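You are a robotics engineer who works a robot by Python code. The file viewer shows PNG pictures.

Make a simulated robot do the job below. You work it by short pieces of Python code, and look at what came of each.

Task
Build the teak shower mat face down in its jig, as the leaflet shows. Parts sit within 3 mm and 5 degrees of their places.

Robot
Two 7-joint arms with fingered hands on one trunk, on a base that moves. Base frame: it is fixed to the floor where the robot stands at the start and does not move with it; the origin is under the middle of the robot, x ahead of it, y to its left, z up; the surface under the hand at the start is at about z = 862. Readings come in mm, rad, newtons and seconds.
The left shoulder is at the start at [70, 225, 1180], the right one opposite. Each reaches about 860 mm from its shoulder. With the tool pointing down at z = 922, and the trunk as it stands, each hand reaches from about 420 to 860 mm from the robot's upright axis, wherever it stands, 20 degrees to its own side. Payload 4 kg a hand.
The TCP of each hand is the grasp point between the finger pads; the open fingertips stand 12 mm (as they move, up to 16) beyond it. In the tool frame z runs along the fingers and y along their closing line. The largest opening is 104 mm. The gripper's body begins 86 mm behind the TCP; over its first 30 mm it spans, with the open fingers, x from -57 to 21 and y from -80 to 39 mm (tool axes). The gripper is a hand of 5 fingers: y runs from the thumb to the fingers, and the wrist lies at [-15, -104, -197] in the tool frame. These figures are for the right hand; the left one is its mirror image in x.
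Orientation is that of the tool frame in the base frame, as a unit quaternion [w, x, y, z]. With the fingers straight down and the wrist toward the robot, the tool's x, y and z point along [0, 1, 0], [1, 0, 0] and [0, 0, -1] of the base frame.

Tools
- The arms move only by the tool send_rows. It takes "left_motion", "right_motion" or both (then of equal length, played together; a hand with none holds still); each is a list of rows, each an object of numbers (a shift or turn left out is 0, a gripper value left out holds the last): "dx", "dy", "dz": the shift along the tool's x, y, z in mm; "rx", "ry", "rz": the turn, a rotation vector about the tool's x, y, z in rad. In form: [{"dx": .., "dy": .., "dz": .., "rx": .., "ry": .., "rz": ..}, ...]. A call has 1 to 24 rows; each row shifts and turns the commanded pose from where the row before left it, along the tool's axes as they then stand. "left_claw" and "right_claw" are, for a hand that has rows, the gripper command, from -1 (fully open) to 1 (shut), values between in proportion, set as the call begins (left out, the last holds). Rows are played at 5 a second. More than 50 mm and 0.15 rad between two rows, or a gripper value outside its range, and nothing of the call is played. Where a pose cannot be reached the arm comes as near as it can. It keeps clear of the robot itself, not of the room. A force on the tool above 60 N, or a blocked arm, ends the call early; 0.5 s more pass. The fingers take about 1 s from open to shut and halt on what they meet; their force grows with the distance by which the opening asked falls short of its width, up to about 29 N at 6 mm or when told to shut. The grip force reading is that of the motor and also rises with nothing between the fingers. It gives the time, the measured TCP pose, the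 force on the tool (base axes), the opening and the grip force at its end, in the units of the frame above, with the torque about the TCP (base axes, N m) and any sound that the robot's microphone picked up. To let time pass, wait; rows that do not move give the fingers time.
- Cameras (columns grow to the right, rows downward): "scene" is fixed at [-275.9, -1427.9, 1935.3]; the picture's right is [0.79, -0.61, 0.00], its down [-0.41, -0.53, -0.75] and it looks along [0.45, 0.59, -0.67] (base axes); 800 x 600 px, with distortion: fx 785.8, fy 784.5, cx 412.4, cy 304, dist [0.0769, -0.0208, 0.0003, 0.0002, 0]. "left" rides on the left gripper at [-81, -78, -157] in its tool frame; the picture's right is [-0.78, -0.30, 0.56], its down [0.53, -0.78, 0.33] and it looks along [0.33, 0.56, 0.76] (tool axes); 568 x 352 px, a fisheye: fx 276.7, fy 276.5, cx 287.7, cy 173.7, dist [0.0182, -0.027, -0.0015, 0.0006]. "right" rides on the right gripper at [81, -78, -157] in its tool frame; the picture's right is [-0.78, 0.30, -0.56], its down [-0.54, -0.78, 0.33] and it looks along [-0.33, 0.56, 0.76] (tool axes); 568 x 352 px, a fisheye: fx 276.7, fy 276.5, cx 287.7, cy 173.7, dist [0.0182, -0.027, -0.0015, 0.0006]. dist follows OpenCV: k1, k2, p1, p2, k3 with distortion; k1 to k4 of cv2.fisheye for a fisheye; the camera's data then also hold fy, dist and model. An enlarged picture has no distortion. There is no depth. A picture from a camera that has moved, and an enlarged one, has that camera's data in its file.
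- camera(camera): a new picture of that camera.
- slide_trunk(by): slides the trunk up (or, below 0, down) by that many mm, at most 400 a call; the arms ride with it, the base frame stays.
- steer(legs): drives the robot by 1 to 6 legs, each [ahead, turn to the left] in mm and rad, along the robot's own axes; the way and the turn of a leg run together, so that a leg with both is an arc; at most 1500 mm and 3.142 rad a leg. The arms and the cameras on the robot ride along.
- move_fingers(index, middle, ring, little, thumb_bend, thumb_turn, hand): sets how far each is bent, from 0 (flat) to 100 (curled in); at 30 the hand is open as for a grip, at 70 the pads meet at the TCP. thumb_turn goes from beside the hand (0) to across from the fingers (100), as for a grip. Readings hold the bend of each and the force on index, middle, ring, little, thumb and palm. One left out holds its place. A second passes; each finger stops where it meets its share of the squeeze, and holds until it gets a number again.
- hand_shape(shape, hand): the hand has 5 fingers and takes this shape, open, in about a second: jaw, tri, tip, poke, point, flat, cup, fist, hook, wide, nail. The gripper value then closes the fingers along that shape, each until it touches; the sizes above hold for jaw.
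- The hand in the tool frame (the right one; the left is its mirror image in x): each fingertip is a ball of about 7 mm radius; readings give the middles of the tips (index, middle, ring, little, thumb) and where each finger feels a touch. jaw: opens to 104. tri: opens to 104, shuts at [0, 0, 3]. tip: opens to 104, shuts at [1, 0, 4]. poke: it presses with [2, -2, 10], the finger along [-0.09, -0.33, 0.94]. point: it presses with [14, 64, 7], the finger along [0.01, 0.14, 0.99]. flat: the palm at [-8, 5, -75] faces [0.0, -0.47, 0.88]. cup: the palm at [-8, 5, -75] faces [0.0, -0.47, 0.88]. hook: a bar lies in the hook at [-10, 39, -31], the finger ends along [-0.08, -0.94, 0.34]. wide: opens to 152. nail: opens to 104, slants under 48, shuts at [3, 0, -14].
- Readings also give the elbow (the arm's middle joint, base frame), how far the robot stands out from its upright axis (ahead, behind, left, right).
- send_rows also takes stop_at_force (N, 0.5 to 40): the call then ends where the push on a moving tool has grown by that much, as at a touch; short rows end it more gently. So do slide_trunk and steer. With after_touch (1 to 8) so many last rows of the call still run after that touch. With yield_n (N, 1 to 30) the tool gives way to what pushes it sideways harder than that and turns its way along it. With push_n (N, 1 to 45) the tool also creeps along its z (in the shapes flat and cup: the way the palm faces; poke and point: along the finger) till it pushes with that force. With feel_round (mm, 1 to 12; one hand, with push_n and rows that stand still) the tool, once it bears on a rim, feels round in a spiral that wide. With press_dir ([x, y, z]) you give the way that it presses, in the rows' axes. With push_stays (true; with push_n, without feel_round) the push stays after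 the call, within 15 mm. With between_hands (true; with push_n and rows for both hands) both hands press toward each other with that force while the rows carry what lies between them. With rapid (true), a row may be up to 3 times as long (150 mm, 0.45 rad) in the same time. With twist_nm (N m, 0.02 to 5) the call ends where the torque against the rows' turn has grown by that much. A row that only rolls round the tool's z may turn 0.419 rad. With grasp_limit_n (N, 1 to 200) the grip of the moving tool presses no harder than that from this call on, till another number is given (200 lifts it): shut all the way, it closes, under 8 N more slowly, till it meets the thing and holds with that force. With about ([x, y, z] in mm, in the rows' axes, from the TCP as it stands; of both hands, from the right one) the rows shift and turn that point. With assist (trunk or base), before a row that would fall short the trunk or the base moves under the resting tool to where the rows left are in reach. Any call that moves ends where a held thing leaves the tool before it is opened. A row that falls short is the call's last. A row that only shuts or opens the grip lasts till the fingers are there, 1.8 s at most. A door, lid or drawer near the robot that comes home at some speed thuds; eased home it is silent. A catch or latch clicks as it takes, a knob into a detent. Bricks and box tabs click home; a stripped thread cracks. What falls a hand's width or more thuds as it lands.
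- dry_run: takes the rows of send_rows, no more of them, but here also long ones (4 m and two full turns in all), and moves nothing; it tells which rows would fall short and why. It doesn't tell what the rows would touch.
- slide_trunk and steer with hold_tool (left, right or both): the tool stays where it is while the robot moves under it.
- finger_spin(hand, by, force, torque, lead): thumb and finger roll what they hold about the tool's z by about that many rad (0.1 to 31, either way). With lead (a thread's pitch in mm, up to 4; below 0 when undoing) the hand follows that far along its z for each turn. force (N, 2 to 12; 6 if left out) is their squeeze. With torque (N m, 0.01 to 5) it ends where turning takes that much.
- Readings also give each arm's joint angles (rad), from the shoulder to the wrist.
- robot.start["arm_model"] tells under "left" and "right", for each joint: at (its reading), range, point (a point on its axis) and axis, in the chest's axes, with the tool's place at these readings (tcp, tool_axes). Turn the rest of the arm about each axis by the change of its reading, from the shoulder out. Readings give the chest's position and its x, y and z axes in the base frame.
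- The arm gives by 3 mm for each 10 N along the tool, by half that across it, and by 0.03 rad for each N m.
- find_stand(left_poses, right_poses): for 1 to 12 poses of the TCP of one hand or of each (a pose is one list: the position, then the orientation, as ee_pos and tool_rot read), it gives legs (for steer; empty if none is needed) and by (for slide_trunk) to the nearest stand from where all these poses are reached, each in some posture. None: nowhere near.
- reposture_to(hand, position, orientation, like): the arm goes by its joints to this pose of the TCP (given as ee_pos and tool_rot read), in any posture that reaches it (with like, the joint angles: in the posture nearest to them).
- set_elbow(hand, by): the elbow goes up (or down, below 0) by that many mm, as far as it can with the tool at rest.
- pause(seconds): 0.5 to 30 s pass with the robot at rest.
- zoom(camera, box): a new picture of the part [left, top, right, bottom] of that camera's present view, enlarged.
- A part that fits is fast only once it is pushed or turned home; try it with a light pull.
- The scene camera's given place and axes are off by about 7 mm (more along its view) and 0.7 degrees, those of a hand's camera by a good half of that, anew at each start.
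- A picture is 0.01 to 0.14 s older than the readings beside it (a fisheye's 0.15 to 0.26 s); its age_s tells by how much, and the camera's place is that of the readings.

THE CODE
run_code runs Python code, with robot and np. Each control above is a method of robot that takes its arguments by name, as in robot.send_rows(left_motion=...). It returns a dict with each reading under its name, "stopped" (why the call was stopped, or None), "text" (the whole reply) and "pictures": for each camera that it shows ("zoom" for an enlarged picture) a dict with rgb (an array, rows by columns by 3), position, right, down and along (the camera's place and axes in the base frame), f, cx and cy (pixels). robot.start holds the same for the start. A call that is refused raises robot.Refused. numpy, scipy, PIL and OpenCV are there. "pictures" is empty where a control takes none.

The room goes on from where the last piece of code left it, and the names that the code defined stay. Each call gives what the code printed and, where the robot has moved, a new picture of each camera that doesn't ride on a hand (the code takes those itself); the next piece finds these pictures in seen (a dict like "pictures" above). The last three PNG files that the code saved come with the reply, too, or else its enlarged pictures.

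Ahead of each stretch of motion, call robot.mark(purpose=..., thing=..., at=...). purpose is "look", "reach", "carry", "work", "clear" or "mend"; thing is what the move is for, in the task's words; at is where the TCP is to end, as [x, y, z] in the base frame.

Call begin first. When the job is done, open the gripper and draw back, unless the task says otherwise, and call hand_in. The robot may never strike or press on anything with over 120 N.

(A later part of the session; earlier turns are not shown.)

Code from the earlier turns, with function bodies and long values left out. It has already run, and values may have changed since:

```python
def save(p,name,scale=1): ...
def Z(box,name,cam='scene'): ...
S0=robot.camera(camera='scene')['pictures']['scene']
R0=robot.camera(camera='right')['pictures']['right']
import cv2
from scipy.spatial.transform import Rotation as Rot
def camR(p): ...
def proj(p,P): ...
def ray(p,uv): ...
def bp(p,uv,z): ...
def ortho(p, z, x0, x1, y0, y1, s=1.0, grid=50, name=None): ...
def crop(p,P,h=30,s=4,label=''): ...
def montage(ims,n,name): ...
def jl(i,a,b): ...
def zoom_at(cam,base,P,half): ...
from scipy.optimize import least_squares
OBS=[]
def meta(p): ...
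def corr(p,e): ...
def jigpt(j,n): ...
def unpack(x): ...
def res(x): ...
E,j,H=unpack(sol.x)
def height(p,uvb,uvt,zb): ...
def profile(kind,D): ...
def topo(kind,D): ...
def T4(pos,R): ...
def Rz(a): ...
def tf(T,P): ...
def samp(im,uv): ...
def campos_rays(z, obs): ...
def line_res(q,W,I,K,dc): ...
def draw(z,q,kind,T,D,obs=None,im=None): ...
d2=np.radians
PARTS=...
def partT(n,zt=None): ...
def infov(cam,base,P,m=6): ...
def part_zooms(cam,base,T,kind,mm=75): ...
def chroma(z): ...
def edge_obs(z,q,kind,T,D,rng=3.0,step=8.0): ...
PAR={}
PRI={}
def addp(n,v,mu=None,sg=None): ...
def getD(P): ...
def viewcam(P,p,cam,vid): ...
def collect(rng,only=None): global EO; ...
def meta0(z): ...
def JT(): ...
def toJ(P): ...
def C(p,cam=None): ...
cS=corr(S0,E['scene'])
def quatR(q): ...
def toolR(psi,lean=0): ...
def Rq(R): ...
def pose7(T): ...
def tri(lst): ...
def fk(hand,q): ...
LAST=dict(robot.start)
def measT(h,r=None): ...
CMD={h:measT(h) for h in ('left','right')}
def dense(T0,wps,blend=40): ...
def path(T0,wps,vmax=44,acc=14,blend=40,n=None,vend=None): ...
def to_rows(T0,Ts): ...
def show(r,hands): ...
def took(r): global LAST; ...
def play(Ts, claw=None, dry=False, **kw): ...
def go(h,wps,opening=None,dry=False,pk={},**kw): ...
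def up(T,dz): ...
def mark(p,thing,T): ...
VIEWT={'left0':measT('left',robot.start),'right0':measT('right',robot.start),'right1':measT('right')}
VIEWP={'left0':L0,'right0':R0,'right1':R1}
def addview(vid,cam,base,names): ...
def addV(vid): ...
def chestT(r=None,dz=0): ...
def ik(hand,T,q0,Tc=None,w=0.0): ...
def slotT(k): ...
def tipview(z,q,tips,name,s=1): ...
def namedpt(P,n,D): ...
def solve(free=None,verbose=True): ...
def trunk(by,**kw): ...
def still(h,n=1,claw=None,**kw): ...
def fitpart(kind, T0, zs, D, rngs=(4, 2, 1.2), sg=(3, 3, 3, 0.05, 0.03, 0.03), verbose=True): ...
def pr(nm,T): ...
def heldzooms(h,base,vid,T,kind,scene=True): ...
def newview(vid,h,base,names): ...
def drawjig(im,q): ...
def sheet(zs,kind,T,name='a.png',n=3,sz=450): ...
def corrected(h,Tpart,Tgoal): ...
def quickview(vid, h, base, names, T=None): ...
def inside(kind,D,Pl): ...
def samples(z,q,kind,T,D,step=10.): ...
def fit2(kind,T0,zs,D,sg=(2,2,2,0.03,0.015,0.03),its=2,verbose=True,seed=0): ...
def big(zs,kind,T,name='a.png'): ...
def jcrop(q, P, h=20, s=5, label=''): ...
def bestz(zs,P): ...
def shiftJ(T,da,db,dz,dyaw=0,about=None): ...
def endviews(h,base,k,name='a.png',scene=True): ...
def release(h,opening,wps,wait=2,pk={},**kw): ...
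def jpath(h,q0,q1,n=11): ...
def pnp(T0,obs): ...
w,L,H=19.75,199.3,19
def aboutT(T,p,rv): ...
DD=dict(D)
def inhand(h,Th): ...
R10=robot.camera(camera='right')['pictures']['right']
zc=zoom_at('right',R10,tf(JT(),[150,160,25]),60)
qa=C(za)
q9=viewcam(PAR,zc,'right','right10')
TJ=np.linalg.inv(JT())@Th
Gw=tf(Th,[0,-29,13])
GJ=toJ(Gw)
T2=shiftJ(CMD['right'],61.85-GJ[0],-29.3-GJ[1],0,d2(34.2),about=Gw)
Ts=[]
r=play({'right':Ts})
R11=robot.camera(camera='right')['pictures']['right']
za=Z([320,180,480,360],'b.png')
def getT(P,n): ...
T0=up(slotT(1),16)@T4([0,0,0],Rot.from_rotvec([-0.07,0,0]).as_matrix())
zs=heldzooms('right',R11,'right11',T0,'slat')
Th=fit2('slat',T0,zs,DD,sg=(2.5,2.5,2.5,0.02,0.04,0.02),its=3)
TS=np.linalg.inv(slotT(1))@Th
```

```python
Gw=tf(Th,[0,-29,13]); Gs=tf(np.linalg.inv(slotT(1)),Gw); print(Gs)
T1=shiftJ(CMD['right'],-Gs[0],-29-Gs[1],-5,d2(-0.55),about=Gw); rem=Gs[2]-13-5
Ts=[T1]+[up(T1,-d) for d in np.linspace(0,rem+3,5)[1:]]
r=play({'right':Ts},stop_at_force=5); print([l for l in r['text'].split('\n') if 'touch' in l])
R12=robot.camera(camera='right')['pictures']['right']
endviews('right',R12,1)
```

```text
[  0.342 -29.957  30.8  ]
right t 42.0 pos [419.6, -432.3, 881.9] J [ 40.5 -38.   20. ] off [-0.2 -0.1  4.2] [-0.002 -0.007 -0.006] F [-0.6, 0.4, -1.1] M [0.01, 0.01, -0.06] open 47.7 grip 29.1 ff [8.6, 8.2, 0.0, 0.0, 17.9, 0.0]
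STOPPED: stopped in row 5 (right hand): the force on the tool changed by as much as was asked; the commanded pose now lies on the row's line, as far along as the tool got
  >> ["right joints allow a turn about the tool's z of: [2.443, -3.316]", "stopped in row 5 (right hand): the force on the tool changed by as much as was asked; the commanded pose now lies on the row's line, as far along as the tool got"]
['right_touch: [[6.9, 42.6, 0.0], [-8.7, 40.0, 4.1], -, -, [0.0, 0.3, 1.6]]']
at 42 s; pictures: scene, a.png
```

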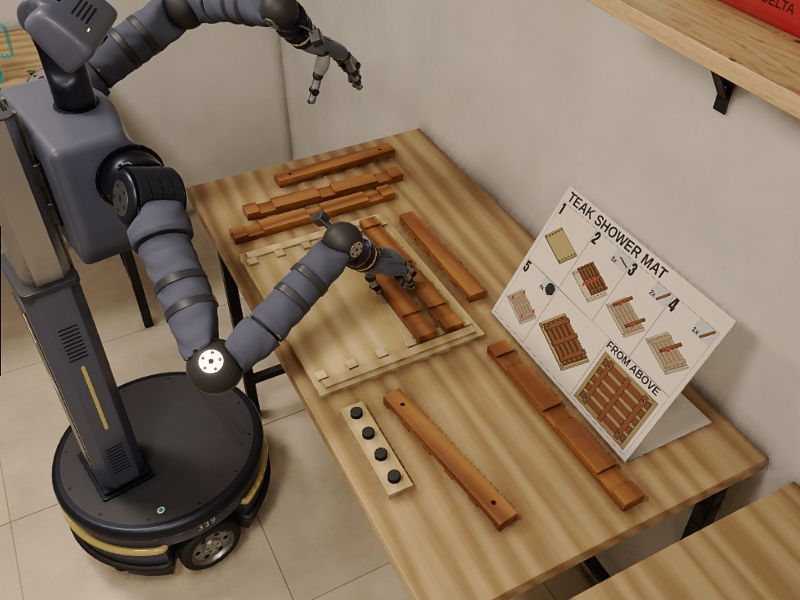

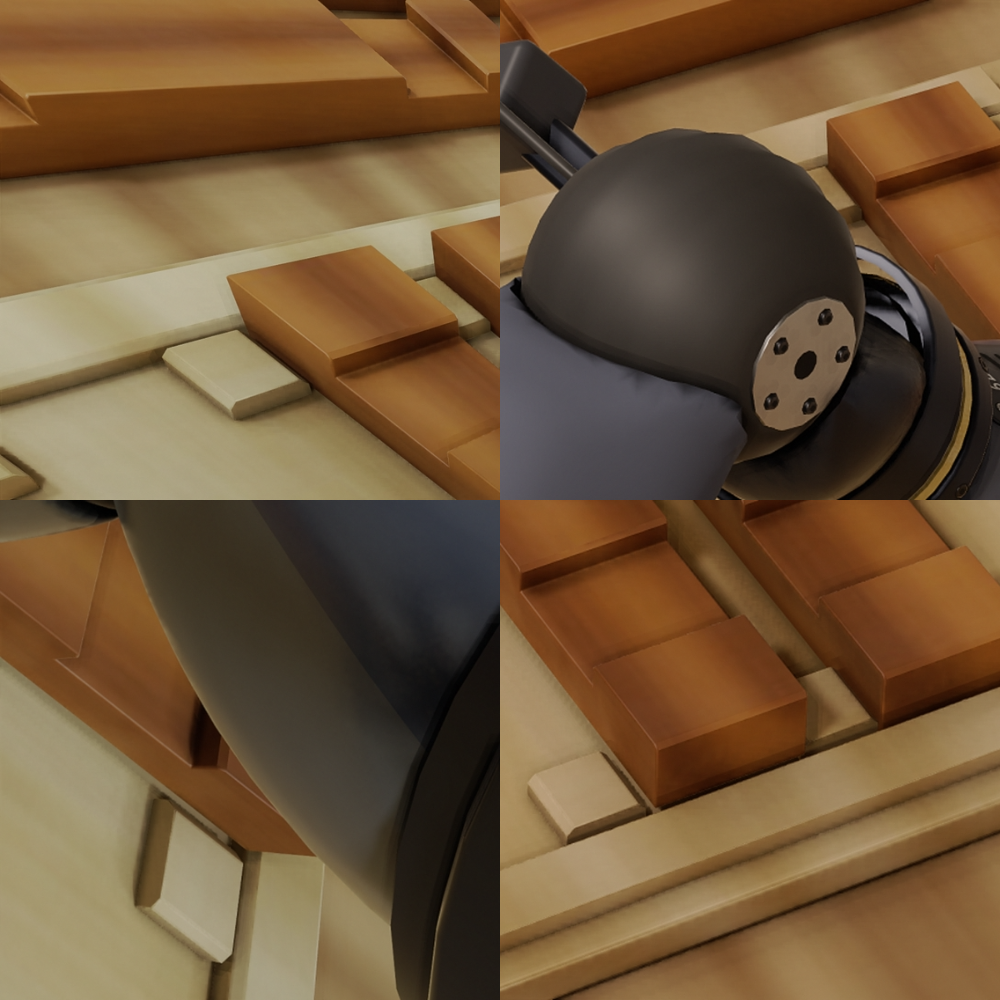

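```python
mark('clear','slat',up(CMD['right'],60))
r=robot.move_fingers(hand='right',index=34,middle=40,thumb_bend=50); took(r); show(r,['right']); print(r['right_fingertips'])
r=trunk(62)
zA=[(z,C(z)) for z in part_zooms('scene',S0,slotT(1),'slat')]
R13=robot.camera(camera='right')['pictures']['right']; save(R13,'a.png',2)
big(zA,'slat',slotT(1),'b.png')
```

```text
right t 43.3 pos [420.0, -432.4, 883.0] J [ 40.9 -38.   21.1] off [ 0.4 -0.1  1.1] [0.004 0.007 0.003] F [0.2, 0.4, 0.4] M [-0.04, -0.01, 0.0] open 71.7 grip 0.0 ff [0.0, 0.1, 0.0, 0.0, 0.1, 0.0]
[[5.8, 50.7, 4.8], [-10.1, 46.3, 4.3], [-28.3, 45.0, 0.3], [-42.2, 46.6, -14.2], [-7.8, -34.9, 2.1]]
right t 44.6 pos [420.4, -431.8, 944.1] J [ 41.2 -37.4  82.2] off [0.8 0.5 0.2] [0.004 0.007 0.003] F [0.6, -0.1, 0.3] M [0.02, 0.01, -0.03] open 73.5 grip 0.1 ff [0.1, 0.2, 0.0, 0.1, 0.0, 0.1]
chest [0.5, -0.5, 1196.0]
at 45 s; pictures: scene, a.png, b.png
```

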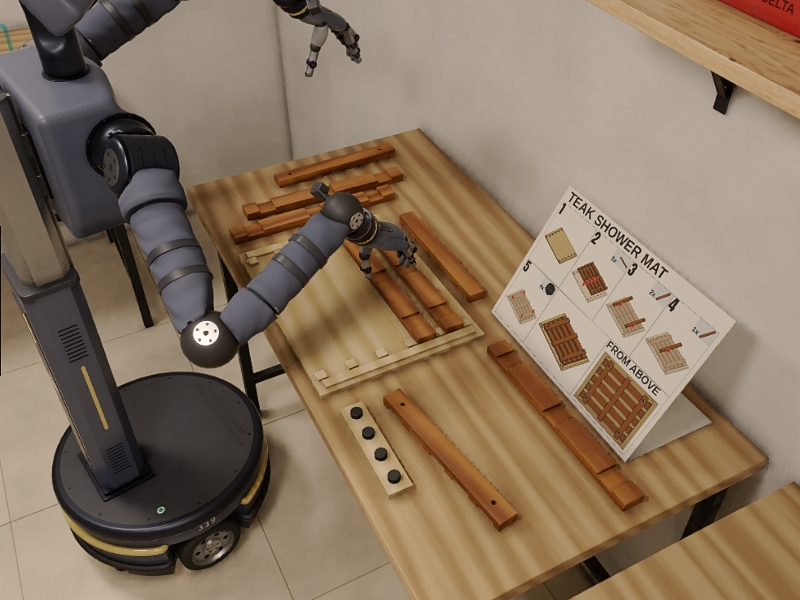

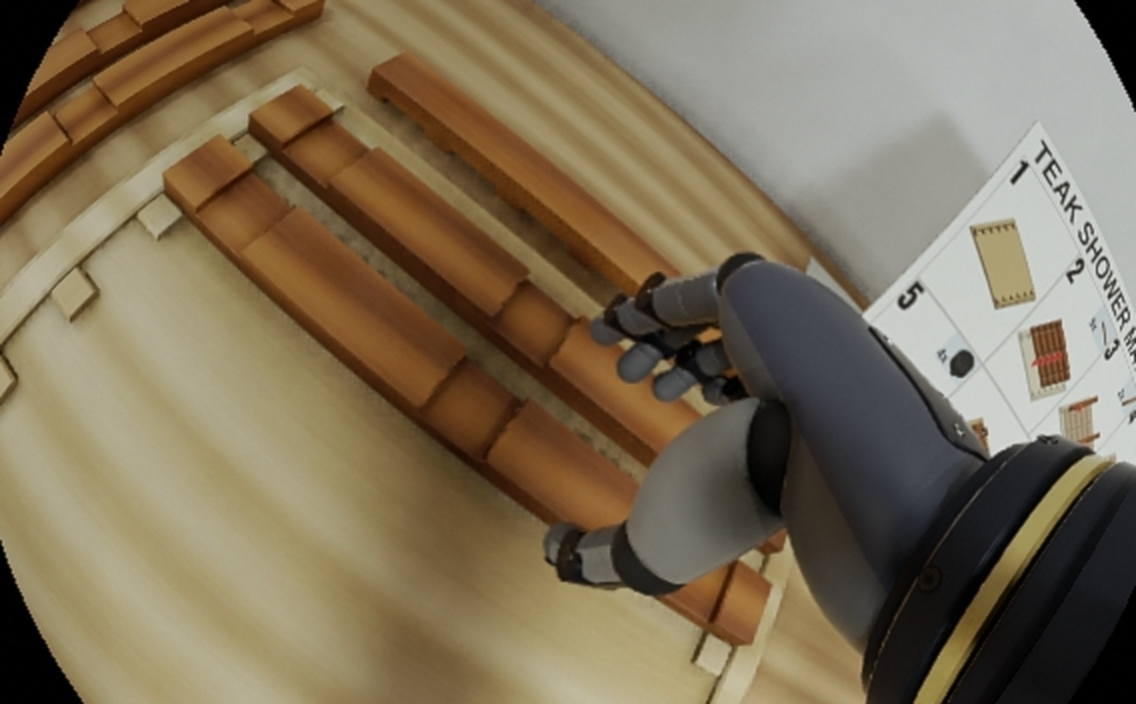

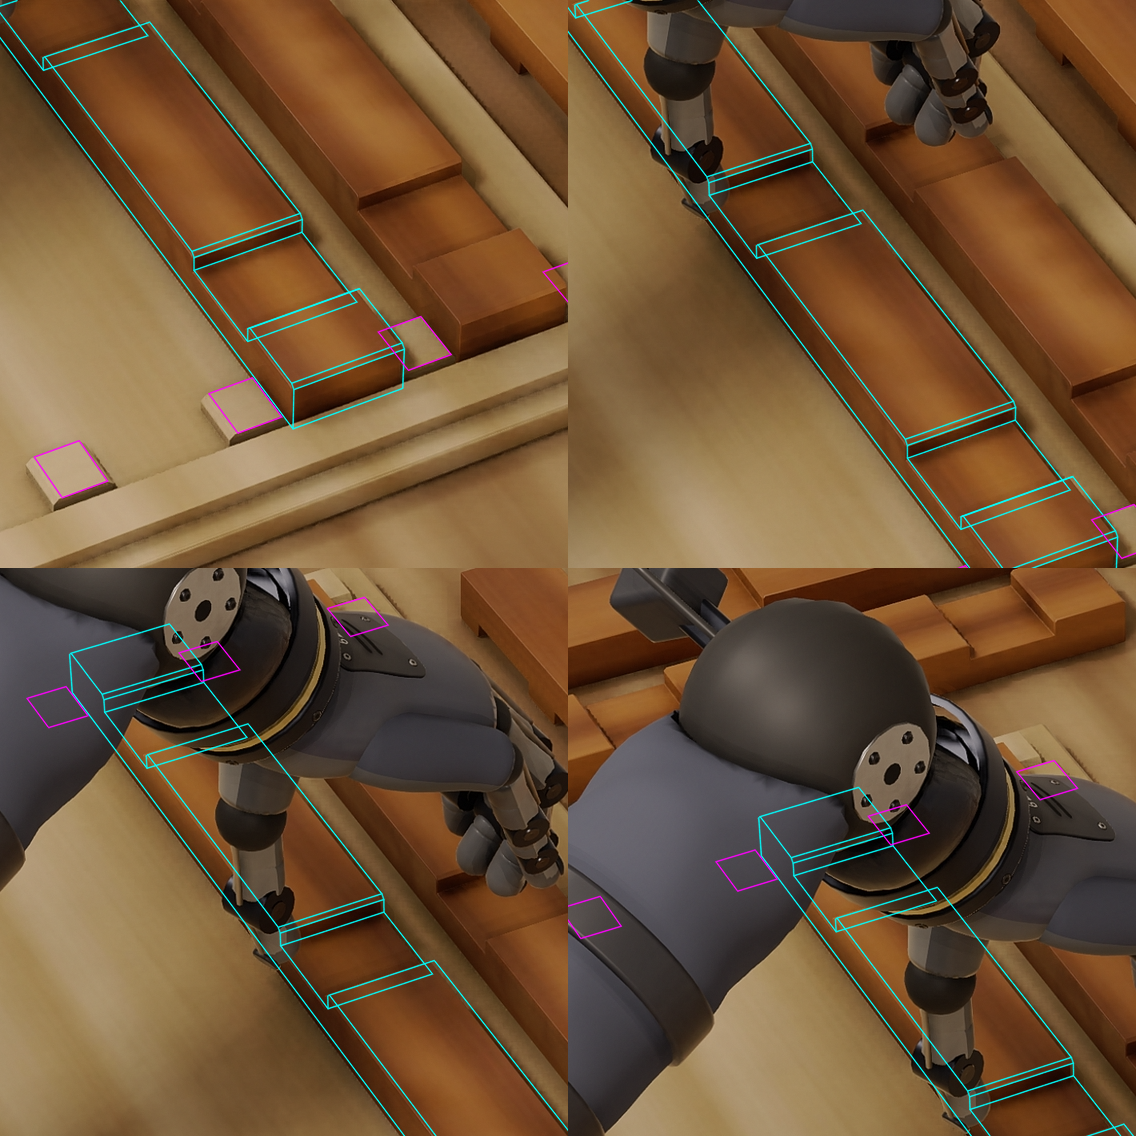

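```python
tgt=tf(JT(),[-450,80,0])[:2]; cur=np.array(LAST['chest position'][:2]); dv=tgt-cur; hd=np.arctan2(dv[1],dv[0]); print(tgt,hd,np.linalg.norm(dv))
GE=T4(tf(getT(PAR,'E'),[0,3,12.5]),toolR(PAR['PE'][2]))
mark('reach','slat',GE)
r=robot.steer(legs=[[0,float(hd)],[float(np.linalg.norm(dv)),0],[0,float(PAR['jig'][2]-hd)]]); took(r)
for h in CMD: CMD[h]=measT(h)
print(r['text']); print(toJ(np.array(r['chest position'])))
```

```text
[ -45.049 -235.767] -1.7620364412265856 239.6353730536406
t: 54.5
left_ee_pos: [483.5, -412.5, 1195.9]
left_tool_rot: [0.0, 0.766, 0.642, 0.0]
left_contact_force: [-0.6, 0.9, -0.8]
left_moment: [-0.03, -0.01, -0.02]
left_opening: 104.0
left_gripper_force: 0.1
left_shape: jaw
left_bend: [30.0, 30.0, 30.0, 30.0, 30.0, 97.0]
left_finger forces: [0.0, 0.0, 0.0, 0.0, 0.1, 0.0]
left_fingertips: [[-6.3, 58.1, 2.9], [11.5, 58.8, 4.1], [27.3, 60.6, -0.3], [42.9, 57.0, -19.3], [0.6, -58.9, 2.7]]
left_joint angles: [1.946, 0.061, -1.431, 1.389, -1.859, 1.639, -1.843]
left_elbow: [362.4, -76.0, 1322.9]
right_ee_pos: [290.9, -731.6, 944.0]
right_tool_rot: [-0.034, 0.757, 0.651, 0.042]
right_contact_force: [0.2, 0.2, -0.1]
right_moment: [0.01, 0.0, 0.04]
right_opening: 73.4
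right_gripper_force: 0.1
right_shape: fingers
right_bend: [34.0, 40.0, 41.0, 41.0, 47.0, 100.0]
right_finger forces: [0.0, 0.0, 0.1, 0.0, 0.1, 0.1]
right_fingertips: [[6.2, 54.5, 4.3], [-10.1, 46.2, 4.4], [-28.3, 45.0, 0.3], [-42.2, 46.6, -14.2], [-6.3, -32.8, 3.5]]
right_joint angles: [-0.346, 0.99, 0.565, 2.107, 1.138, -1.304, 0.201]
right_elbow: [-105.2, -739.8, 1026.7]
trunk travel left (down, up): [-691.0, 249.0]
robot x, y, heading: [-45.8, -240.0, -0.174]
stands out: [629.0, 270.0, 308.0, 578.0]
chest position: [-46.0, -235.2, 1196.9]
chest axes: [[0.9848, -0.1737, 0.0001], [0.1737, 0.9848, 0.0005], [-0.0002, -0.0005, 1.0]]
[-451.031   80.404  334.964]
at 55 s; pictures: scene
```

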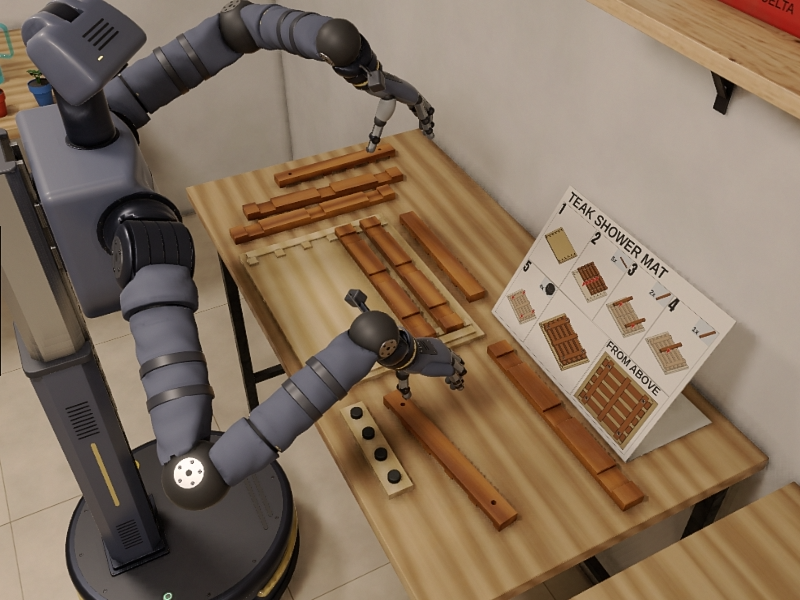

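```python
R14=robot.camera(camera='right')['pictures']['right']; L2=robot.camera(camera='left')['pictures']['left']
save(R14,'a.png',2); save(L2,'b.png',2)
print('leaflet',toJ(bp(cS,[(492,311),(625,461)],850)), toJ(tri([(cS,(571,186)),(viewcam(PAR,R0,'right','right0'),(435,78))])[0]))
GE=T4(tf(getT(PAR,'E'),[0,-29,14.5]),toolR(PAR['PE'][2]))
GC=T4(tf(getT(PAR,'C'),[0,29,14.5]),toolR(PAR['PC'][2])); print(toJ(GC[:3,3]))
GD=T4(tf(getT(PAR,'D'),[0,29,14.5]),toolR(PAR['PD'][2]))
def slotG(k,off): return T4(tf(slotT(k),[0,off,15]),toolR(PAR['jig'][2]))
play({'right':[up(GE,70),up(GE,30),GE,up(GE,70),up(slotG(0,-29),60),slotG(0,-29)]},dry=True)
play({'left':[up(GC,120),up(GC,30),GC,up(GC,70),up(slotG(-1,29),60),slotG(-1,29),up(slotG(-1,29),60),up(GD,60),GD,up(GD,70),up(slotG(-2,29),60),slotG(-2,29)]},dry=True)
```

```text
leaflet [[ 227.211 -171.289  -11.936]
 [ 224.621 -589.636  -11.936]] [ 374.154 -176.493  249.274]
[ 63.676 298.443   2.363]
every row is in reach
right fingertips at the last pose, as now bent (base frame): [[436.0, -420.0, 872.0], [426.0, -436.0, 872.0], [422.0, -452.0, 876.0], [422.0, -466.0, 890.0], [348.0, -418.0, 873.0]]
left hand would fall short: row 1, 2, 3, 4, 5, 8, 9, 10, 11 (row 1: joint 7 at its end (1 is at the shoulder); short by 149.0 mm and 0.611 rad; another posture of the arm reaches the last pose; with assist the robot looks for a place from which the rows are in reach)
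left fingertips at the last pose, as now bent (base frame): [[325.0, -354.0, 874.0], [329.0, -338.0, 873.0], [333.0, -321.0, 877.0], [332.0, -306.0, 896.0], [211.0, -329.0, 875.0]]
at 55 s; pictures: scene, a.png, b.png
```

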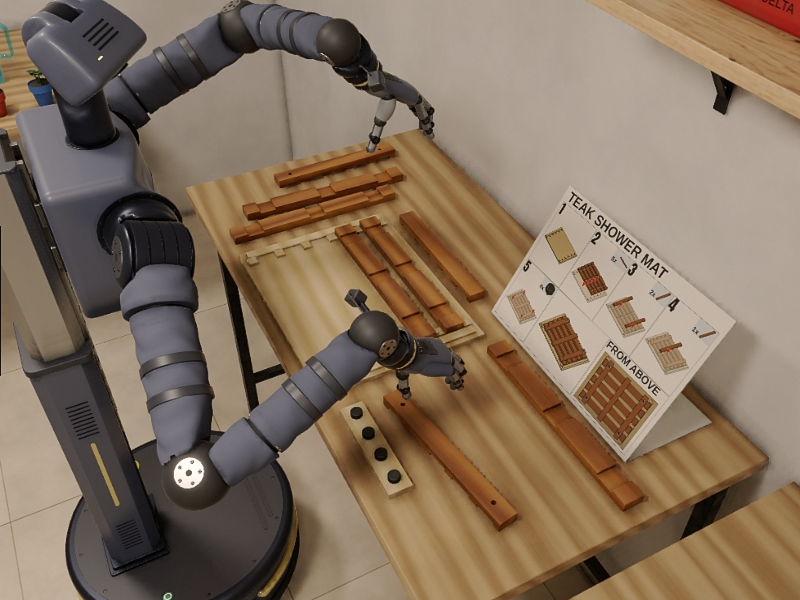

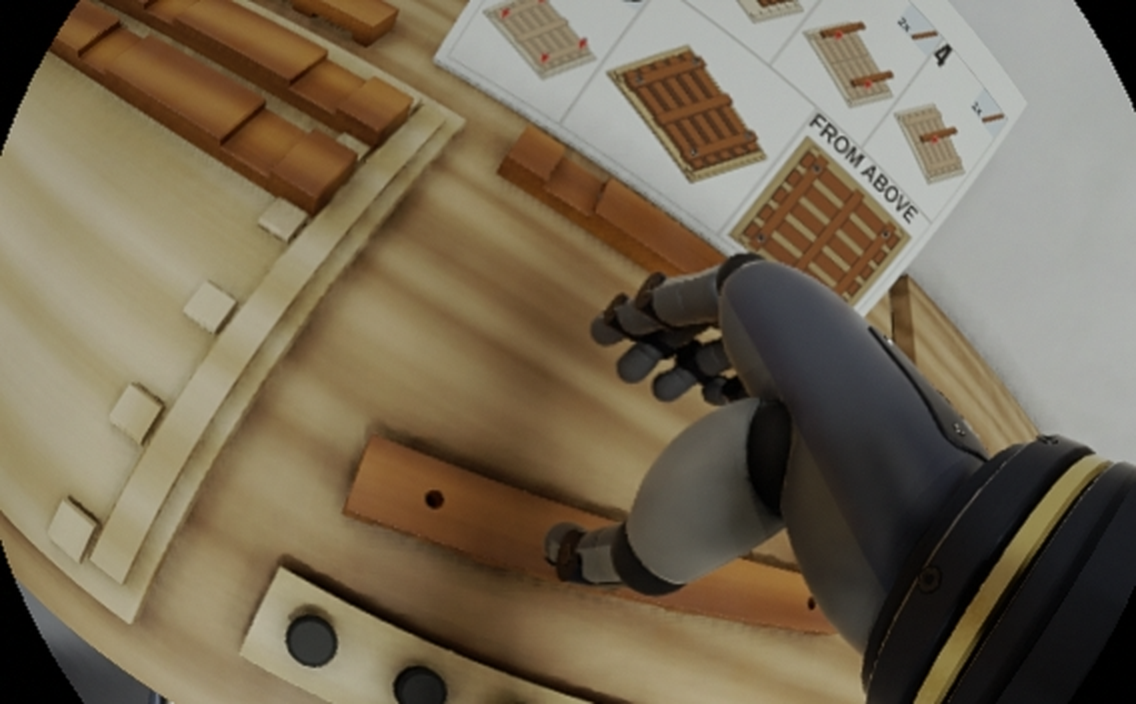

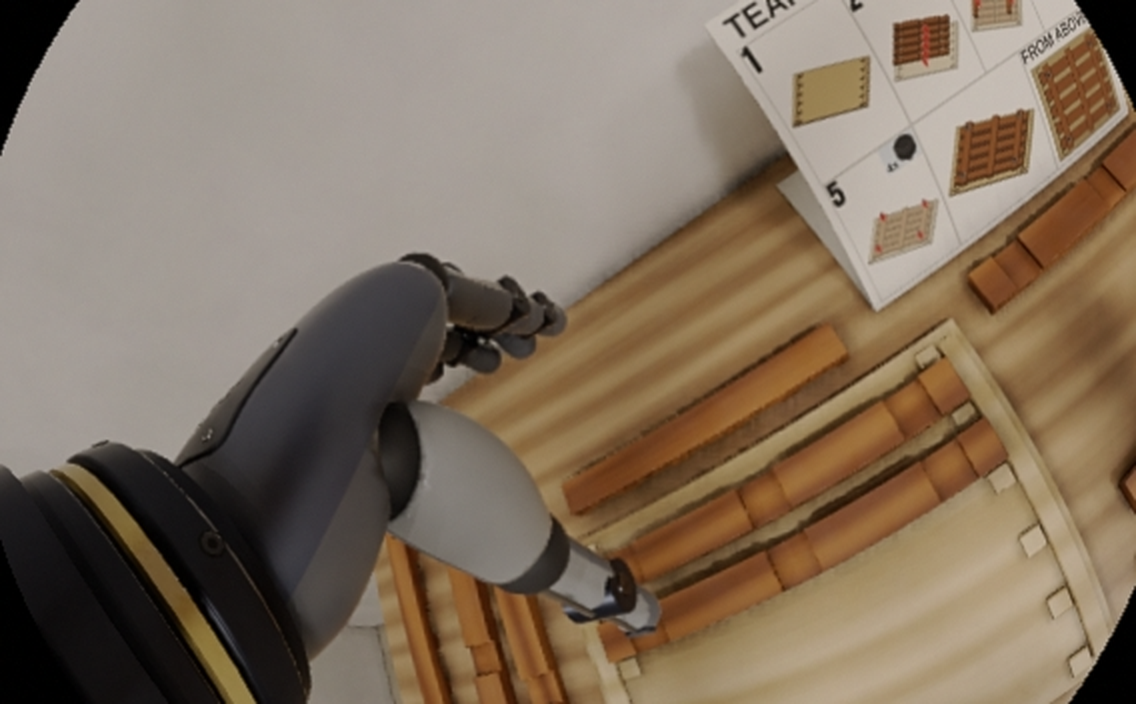

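```python
GC=T4(tf(getT(PAR,'C'),[0,-29,14.5]),toolR(PAR['PC'][2]+np.pi)); print(toJ(GC[:3,3]))
GD=T4(tf(getT(PAR,'D'),[0,-29,14.5]),toolR(PAR['PD'][2]+np.pi))
GR1=T4(tf(getT(PAR,'R1'),[0,0,17]),toolR(PAR['PR1'][2]+np.pi))
PR1=T4(tf(JT(),[0,150,24]),toolR(PAR['jig'][2]+np.pi/2))
play({'left':[up(GC,120),up(GC,30),GC,up(GC,70),up(slotG(-1,29),60),slotG(-1,29),up(slotG(-1,29),60),up(GD,60),GD,up(GD,70),up(slotG(-2,29),60),slotG(-2,29),up(slotG(-2,29),60),up(GR1,60),GR1,up(GR1,60),up(PR1,40),PR1]},dry=True)
# parts A and B have left their places: keep their old pictures only
addview('left2','left',L2,['M','E','C','D','R1']); addview('right14','right',R14,['E','R2'])
its=[('left','left2',L2,n) for n in ('JR2','JR3','JR4','JR5','JL2')]+[('right','right14',R14,n) for n in ('JR2','JR3','JR4','JR5','H2a')]
ims=[];CR=[]
for cam,vid,base,n in its:
    P=namedpt(PAR,n,getD(PAR)); z=zoom_at(cam,corr(base,E[cam]),P,40); q=viewcam(PAR,z,cam,vid); CR.append((cam,vid,z,q,n,P)); ims.append(jcrop(q,P,20,5,vid+' '+n))
montage(ims,5,'a.png');
```

```text
[  5.676 298.473   2.363]
every row is in reach
left fingertips at the last pose, as now bent (base frame): [[426.0, -183.0, 883.0], [409.0, -179.0, 882.0], [392.0, -176.0, 886.0], [377.0, -176.0, 905.0], [401.0, -298.0, 884.0]]
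at 55 s; pictures: scene, a.png
```

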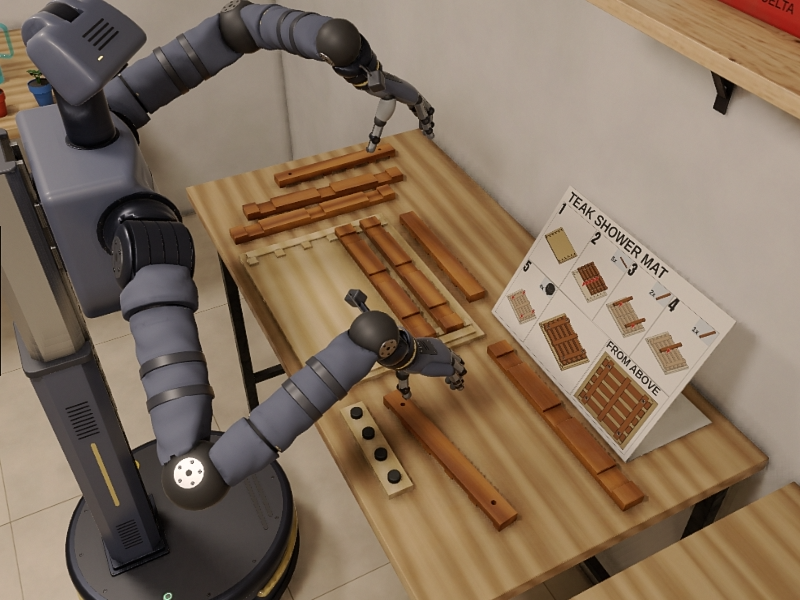

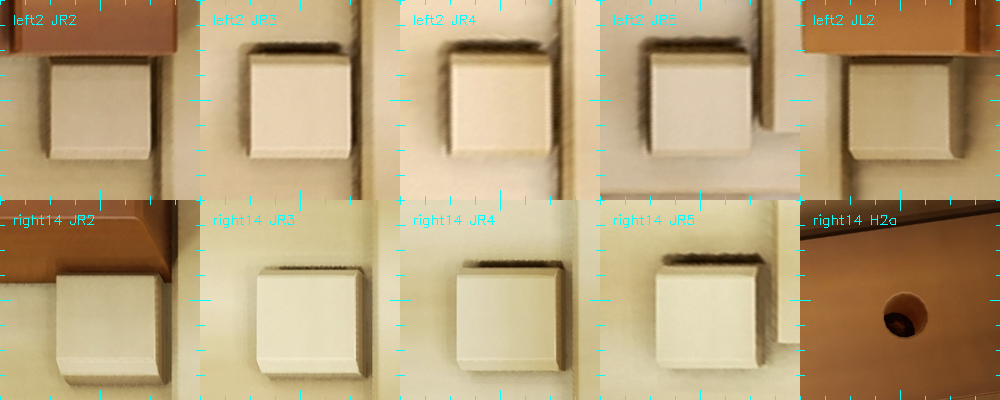

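```python
def addpicks(CR,pk,h=20,s=5):
    R=JT()[:3,:3]
    for (cam,vid,z,q,n,P),uv in zip(CR,pk):
        if uv is None: continue
        Q=P+(h-uv[1]/s)*R[:,0]+(h-uv[0]/s)*R[:,1]; OBS.append((cam,vid,meta(z),n,proj(q,Q)))
addpicks(CR,[(101,107),(100,104),(101,103),(101,105),(99,106),(106,117),(107,117),(107,117),(106,117),(105.5,115)])
collect(3); solve(free=['Vleft2','Vright14'],verbose=False); collect(1.5); solve(verbose=['Eleft','Eright','Escene','jig','ZT','ext','Vleft2','Vright14','PE','PC','PD','PR1','PR2','PM'])
def toolcheck():
    for vid,p in VIEWP.items():
        h='left' if vid.startswith('left') else 'right'; q=viewcam(PAR,p,h,vid); Ti=np.linalg.inv(VIEWT[vid]); print(vid,'given',np.round(tf(Ti,p['position']),1),'fitted',np.round(tf(Ti,q['position']),1))
toolcheck()
def both(wl,wr,claw=None,pkl={},pkr={},**kw):
    n=max(len(path(CMD['left'],wl,**pkl)),len(path(CMD['right'],wr,**pkr))); assert n<=24,n
    return play({'left':path(CMD['left'],wl,n=n,**pkl),'right':path(CMD['right'],wr,n=n,**pkr)},None if claw is None else {h:1-o/52 for h,o in claw.items()},**kw)
GE=T4(tf(getT(PAR,'E'),[0,-29,14.5]),toolR(PAR['PE'][2]))
GC=T4(tf(getT(PAR,'C'),[0,-29,14.5]),toolR(PAR['PC'][2]+np.pi))
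both([up(GC,90),up(GC,40)],[shiftJ(GE,-12,0,60),shiftJ(GE,-1,0,28)],dry=True)
```

```text
cost 194.7
cost 183.9
Escene [ 3.577 -1.241 -3.48   0.006 -0.005  0.009] +- [1.89  1.291 1.818 0.    0.001 0.001]
Eleft [-0.451 -3.417 -1.209  0.003 -0.008  0.005] +- [1.072 0.937 1.301 0.001 0.001 0.001]
Eright [-3.963 -0.828 -3.557 -0.005  0.006 -0.001] +- [0.933 0.735 1.154 0.001 0.001 0.001]
jig [ 385.48  -387.955   -0.165  866.492   61.895  187.808] +- [0.438 0.517 0.001 1.425 0.063 0.19 ]
ZT [849.439] +- [1.43]
PC [468.879 -99.005  -1.737] +- [0.47  0.493 0.001]
PD [534.161 -40.906  -1.766] +- [0.495 0.497 0.001]
PE [ 484.623 -877.152   -0.152] +- [0.815 0.745 0.001]
PM [ 606.143 -393.18    -0.165] +- [0.421 0.426 0.001]
PR1 [622.759  46.296  -1.72 ] +- [0.545 0.547 0.001]
PR2 [ 273.708 -822.272   -0.024] +- [0.787 0.797 0.001]
ext [2.172] +- [1.39]
Vleft2 [-0.184  0.531 -0.372 -0.    -0.     0.   ] +- [0.73  0.759 0.72  0.001 0.001 0.001]
Vright14 [-0.736 -0.989  0.429 -0.001 -0.001 -0.001] +- [0.556 0.532 0.485 0.001 0.001 0.001]
pts [0.8 0.2 0.1 0.3 0.3 0.  0.2 0.2 0.2 0.1 0.3 0.1 0.  0.2 0.2 0.2 0.1 0.1 0.1 0.2 0.2 0.1 0.2 0.  0.1 0.1 0.2 0.3 0.2 0.2 0.2 1.3 1.2 1.1 0.2 0.4 1.4 0.8 0.5
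 1.3 1.5 0.4 0.9 1.  1.1 0.5 1.1 0.4 0.2 0.4 0.  0.2 0.  0.1 0.1 0.2 0. ]
left0 given [ -80.3  -77.9 -156.7] fitted [ -82.9  -75.7 -159.5]
right0 given [  83.1  -76.2 -157.1] fitted [  86.8  -80.9 -157.3]
right1 given [  81.9  -78.5 -155.1] fitted [  86.1  -81.4 -157.3]
right3 given [  82.4  -78.7 -156.6] fitted [  86.8  -80.4 -157.8]
right4 given [  80.9  -77.4 -156.2] fitted [  85.2  -79.8 -157.3]
right6 given [  81.9  -77.6 -156.9] fitted [  86.   -81.4 -157.7]
right9 given [  82.5  -77.9 -157.2] fitted [  86.5  -80.4 -158.1]
right10 given [  81.2  -77.9 -157. ] fitted [  86.3  -80.1 -158.2]
right11 given [  82.4  -78.6 -156.6] fitted [  86.   -80.8 -157. ]
left2 given [ -81.3  -76.7 -156.5] fitted [ -82.8  -75.1 -159. ]
right14 given [  80.5  -76.7 -157.5] fitted [  86.2  -78.4 -157.9]
every row is in reach
left fingertips at the last pose, as now bent (base frame): [[456.0, -37.0, 901.0], [439.0, -34.0, 900.0], [422.0, -30.0, 904.0], [407.0, -30.0, 924.0], [431.0, -152.0, 902.0]]
right fingertips at the last pose, as now bent (base frame): [[535.0, -908.0, 887.0], [524.0, -924.0, 887.0], [521.0, -941.0, 891.0], [521.0, -955.0, 905.0], [447.0, -907.0, 888.0]]
at 55 s; pictures: scene
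```

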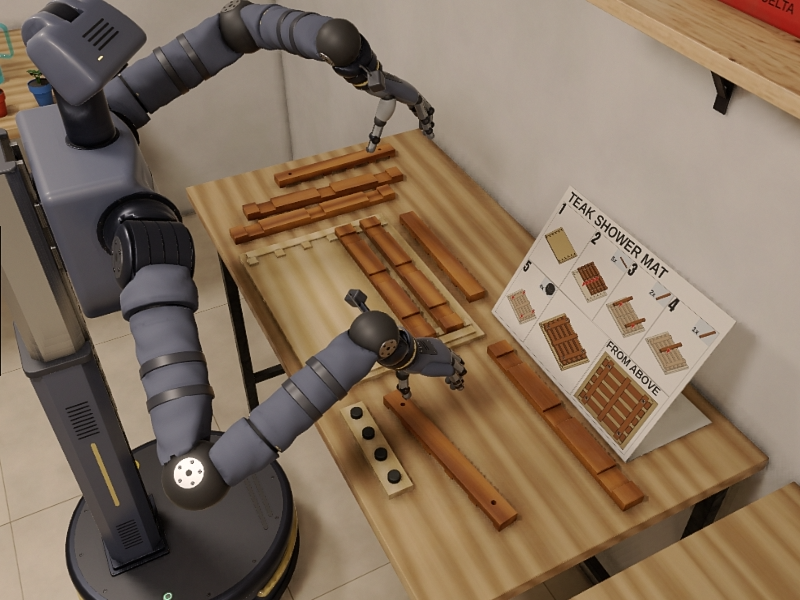

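```python
mark('reach','slat',GE)
r=both([up(GC,90),up(GC,40)],[shiftJ(GE,-12,0,60),shiftJ(GE,-1,0,28)],claw={'left':54,'right':53})
print(r['right_shape'],r['right_fingertips'],r['right_joint angles'],r['left_joint angles'],r['left_elbow'],r['right_elbow'])
R15=robot.camera(camera='right')['pictures']['right']; save(R15,'a.png',2)
def part_in_tool(h,vid,base,n,kind=None):
    # where the resting part lies, as the hand's camera (mean mount) sees it, in base coordinates of the readings
    kind=kind or PARTS[n][0]; zs=[]
    for z in part_zooms(h,base,getT(PAR,n),kind):
        q=corr(z,E[h]); q['position']=tf(measT(h),CAMT[h]); zs.append((z,q))
    T=fit2(kind,getT(PAR,n),zs,DD,sg=(2.5,2.5,0.7,0.003,0.003,0.006)); return T,zs
CAMT={'right':[86.2,-80.5,-157.7],'left':[-82.9,-75.4,-159.2]}
TE,zs=part_in_tool('right','right15',R15,'E'); pr('E in hand',inhand('right',TE)); sheet(zs,'slat',TE,'b.png',n=4,sz=350)
```

```text
left t 58.5 pos [441.2, -92.8, 904.3] J [  6.4 300.3  42.8] off [0.9 1.4 0.4] [-0.    -0.002 -0.002] F [-0.7, 0.6, 0.0] M [0.01, 0.0, 0.03] open 53.7 grip 0.0 ff [0.0, 0.1, 0.0, 0.0, 0.0, 0.0]
right t 58.5 pos [480.4, -907.4, 891.3] J [ 179.1 -496.7   29.8] off [ 1.2 -1.7 -0.6] [-0.002 -0.001 -0.005] F [-0.6, -0.8, -0.5] M [-0.01, -0.01, 0.02] open 52.5 grip 0.1 ff [0.0, 0.0, 0.0, 0.0, 0.0, 0.1]
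  >> ["left joints allow a turn about the tool's z of: [2.269, -3.665]", "right joints allow a turn about the tool's z of: [1.745, -0.349]"]
jaw [[5.9, 34.5, 3.6], [-11.2, 32.6, 4.4], [-28.0, 34.6, -0.1], [-42.4, 35.9, -12.3], [-0.1, -33.9, 3.0]] [0.819, 0.85, -0.288, 0.88, 1.026, -1.107, -0.405] [1.789, 0.534, -2.154, 1.93, -1.686, 1.7, -0.197] [371.6, 76.1, 1251.2] [111.1, -739.0, 1059.1]
fit2 n 220 score 0.42 x [-0.382 -0.987  0.302  0.001  0.    -0.001]
E in hand [ -1.01  29.6  -41.52] rot deg [0.13 0.1  0.24]
at 59 s; pictures: scene, a.png, b.png
```

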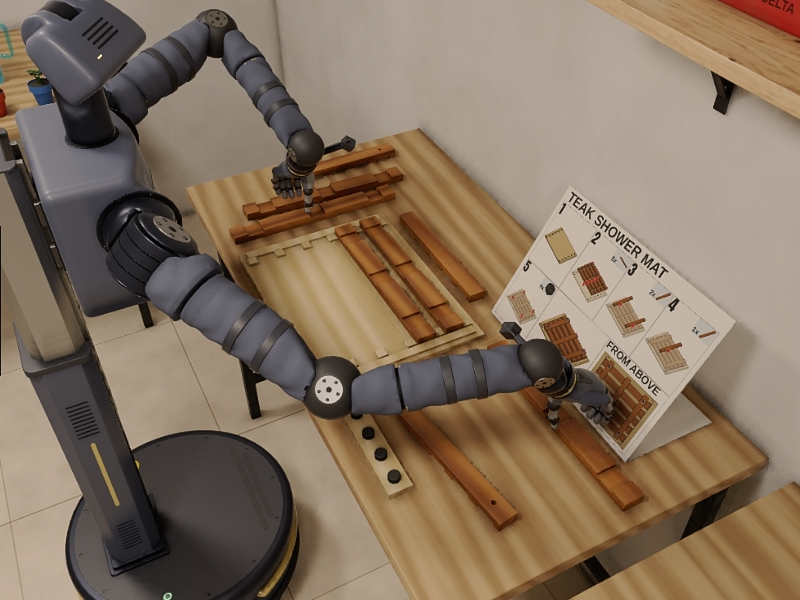

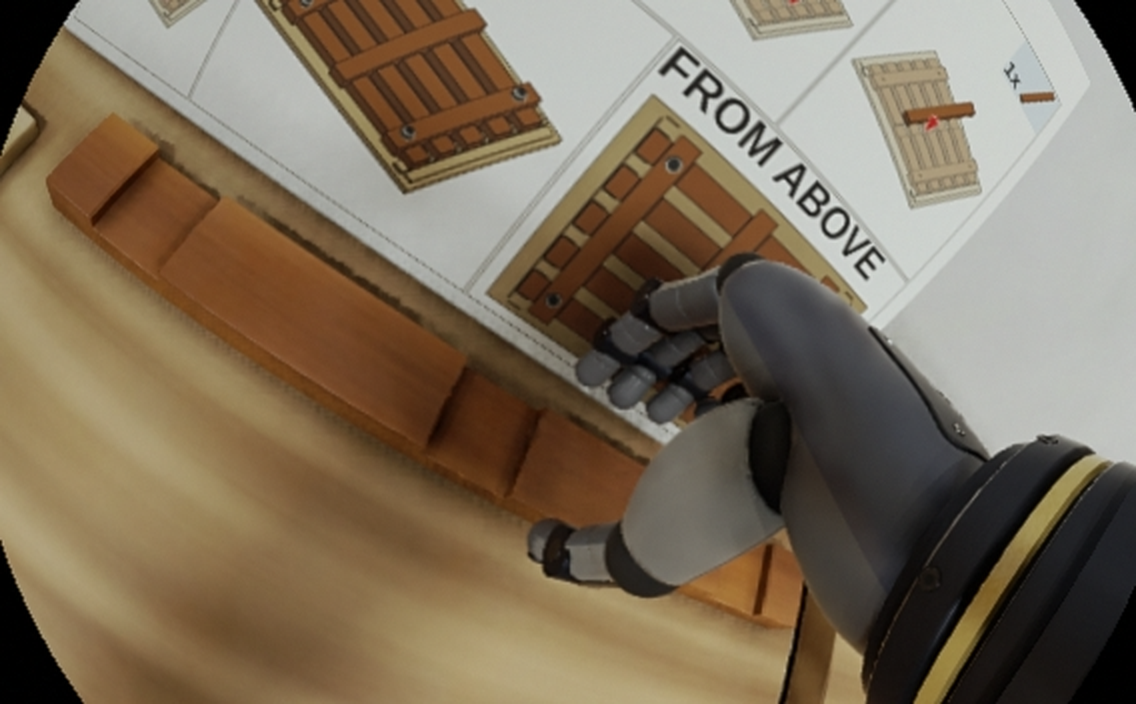

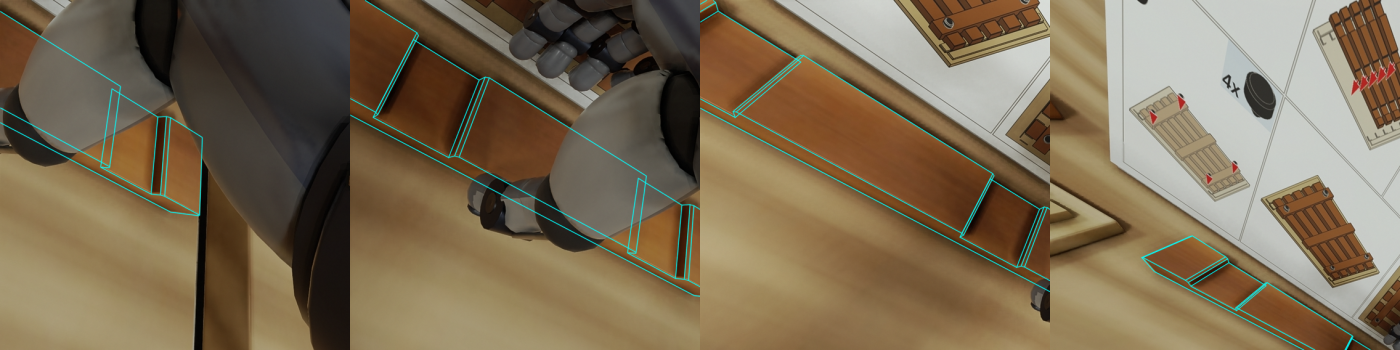

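```python
def touch(r,h): return [l for l in r['text'].split('\n') if l.startswith(h+'_touch')]
G1=up(CMD['right'],-26.8)
r=go('right',[G1],pk=dict(n=4))
r=still('right',1,claw=1); print(r['right_fingertips'],touch(r,'right'))
ff=r['right_finger forces']; ok=min(ff[:3])>2 and ff[4]>22 and abs(r['right_fingertips'][4][1]+26)<4
print('ok',ok)
if ok:
    INH=np.linalg.inv(measT('right'))@TE; TG=slotT(0)@np.linalg.inv(INH)
    mark('carry','slat',TG)
    r=go('right',[shiftJ(CMD['right'],-8,0,75),up(TG,62),up(TG,26)],pk=dict(vmax=40,acc=10,blend=28)); print(r['right_fingertips'],touch(r,'right'))
    R16=robot.camera(camera='right')['pictures']['right']; save(R16,'a.png',2)
```

```text
right t 59.8 pos [480.0, -905.9, 864.8] J [ 178.5 -495.3    3.3] off [ 0.8 -0.2 -0.3] [-0.003 -0.003 -0.005] F [-0.5, 0.1, 1.8] M [-0.06, -0.03, 0.0] open 52.2 grip 0.0 ff [0.0, 1.6, 0.0, 0.1, 0.0, 0.1]
  >> ["right joints allow a turn about the tool's z of: [1.745, -0.349]"]
right t 62.1 pos [479.5, -906.2, 863.3] J [ 178.  -495.7    1.8] off [ 0.3 -0.5 -1.8] [-0.003  0.    -0.001] F [-1.7, -0.5, 0.2] M [0.01, 0.03, 0.03] open 30.6 grip 29.1 ff [15.0, 7.4, 3.8, 0.1, 26.7, 0.1]
  >> ["right joints allow a turn about the tool's z of: [1.745, -0.349]"]
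[[6.1, 24.0, 3.7], [-11.1, 24.4, 4.2], [-27.9, 24.1, -0.1], [-42.8, 20.1, -11.8], [0.6, -24.8, 2.6]] ['right_touch: [[6.4, 19.7, 4.4], [-11.4, 18.8, 4.0], [-28.6, 18.9, 0.2], -, [0.8, -19.9, 2.6]]']
ok True
right t 66.6 pos [381.7, -417.3, 899.6] J [  1.1 -29.6  38.1] off [ 1.2 -1.3 -1.5] [-0.006  0.002  0.004] F [0.4, 0.8, -2.1] M [-0.07, -0.01, 0.02] open 29.6 grip 29.1 ff [14.5, 8.2, 4.7, 1.0, 27.7, 0.0]
  >> ["right joints allow a turn about the tool's z of: [0.349, -4.363]"]
[[6.7, 24.0, 4.2], [-11.1, 24.4, 4.2], [-27.3, 24.8, 0.1], [-41.8, 21.0, -13.2], [-1.2, -24.7, 3.0]] ['right_touch: [[5.8, 20.2, 3.8], [-10.8, 20.4, 2.9], [-27.6, 19.5, 0.3], [-43.7, 20.0, -5.9], [-1.5, -20.4, 3.1]]']
at 67 s; pictures: scene, a.png
```

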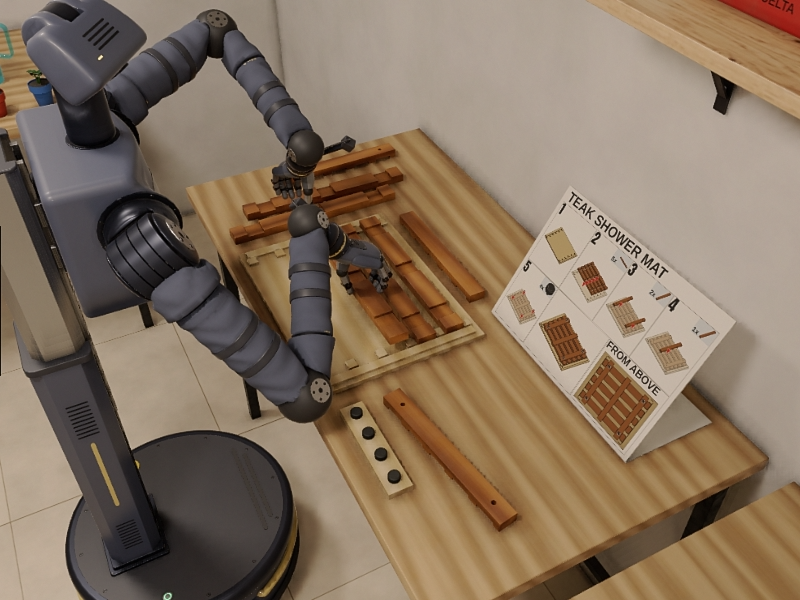

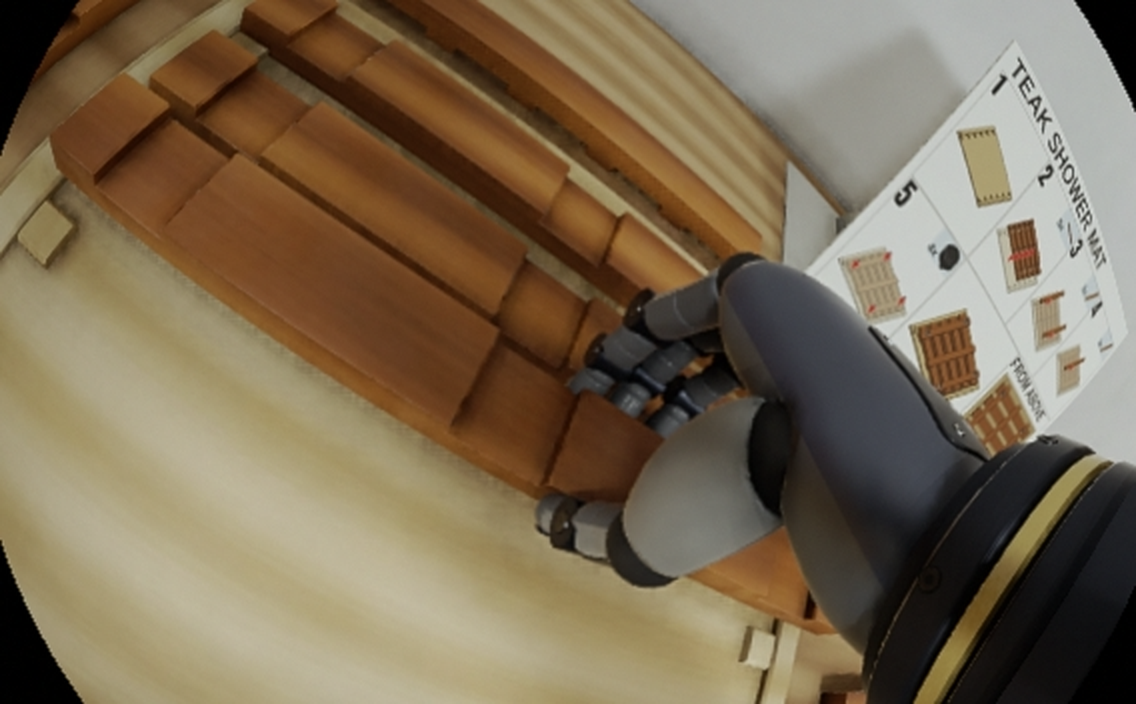

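```python
S1=robot.camera(camera='scene')['pictures']['scene']
g=lambda p:cv2.cvtColor(np.ascontiguousarray(p['rgb'][190:400,520:730]),cv2.COLOR_RGB2GRAY).astype(np.float32)
print('leaflet shift px',cv2.phaseCorrelate(g(S0),g(S1)))
def blockview(h,vid,base,names,name='a.png'):
    VIEWT[vid]=measT(h); VIEWP[vid]=base
    q0=corr(base,E[h]); d=camR(base)@(tf(measT(h),CAMT[h])-q0['position'])
    addp('V'+vid,np.r_[d,0,0,0],None,[1,1,0.8,0.0015,0.0015,0.0015])
    ims=[];CR=[]
    for n in names:
        P=namedpt(PAR,n,getD(PAR)); z=zoom_at(h,q0,P,40); q=viewcam(PAR,z,h,vid); CR.append((h,vid,z,q,n,P)); ims.append(jcrop(q,P,20,8,n))
    montage(ims,len(ims),name); return CR
def pinview(CR,pk,h=20,s=8):
    R=JT()[:3,:3]; hand,vid=CR[0][:2]; mu,sg=PRI['V'+vid]; ob=[]
    for (cam,_,z,q,n,P),uv in zip(CR,pk):
        if uv is None: continue
        Q=P+(h-uv[1]/s)*R[:,0]+(h-uv[0]/s)*R[:,1]; ob.append((meta0(z),ray(z,proj(q,Q))[0]@camR(z).T,P))
    def rs(x):
        r=[]
        for m,dc,P in ob:
            q=corr(m,E[hand]+x); r.append(np.cross(P-q['position'],dc@camR(q))/0.2)
        return np.r_[np.concatenate(r),(x-mu)/sg]
    s_=least_squares(rs,mu,x_scale=sg); PAR['V'+vid]=s_.x; print(vid,'view shift',s_.x-mu,'cost %.1f'%s_.cost)
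CR=blockview('right','right16',R16,['JL3','JR3','JR4'])
T0=measT('right')@INH@T4([0,0,-1],Rot.from_rotvec([-0.04,0,0]).as_matrix())
zs=heldzooms('right',R16,'right16',T0,'slat')
Th=fit2('slat',T0,zs,DD,sg=(2,2,2,0.025,0.03,0.025),its=3); pr('in slot',np.linalg.inv(slotT(0))@Th); pr('in hand',inhand('right',Th))
big([zs[0],zs[1],zs[3],zs[4]],'slat',Th,'b.png')
```

```text
leaflet shift px ((0.006042665913454925, 0.010027582430041093), 0.9503578766465024)
fit2 n 470 score 0.30 x [ 0.7    0.725 -1.186  0.004  0.003 -0.015]
in slot [ 1.93 -0.5  22.13] rot deg [-2.41  0.21 -0.65]
in hand [  0.95  29.23 -15.69] rot deg [-1.84  0.18 -0.88]
at 67 s; pictures: a.png, b.png
```

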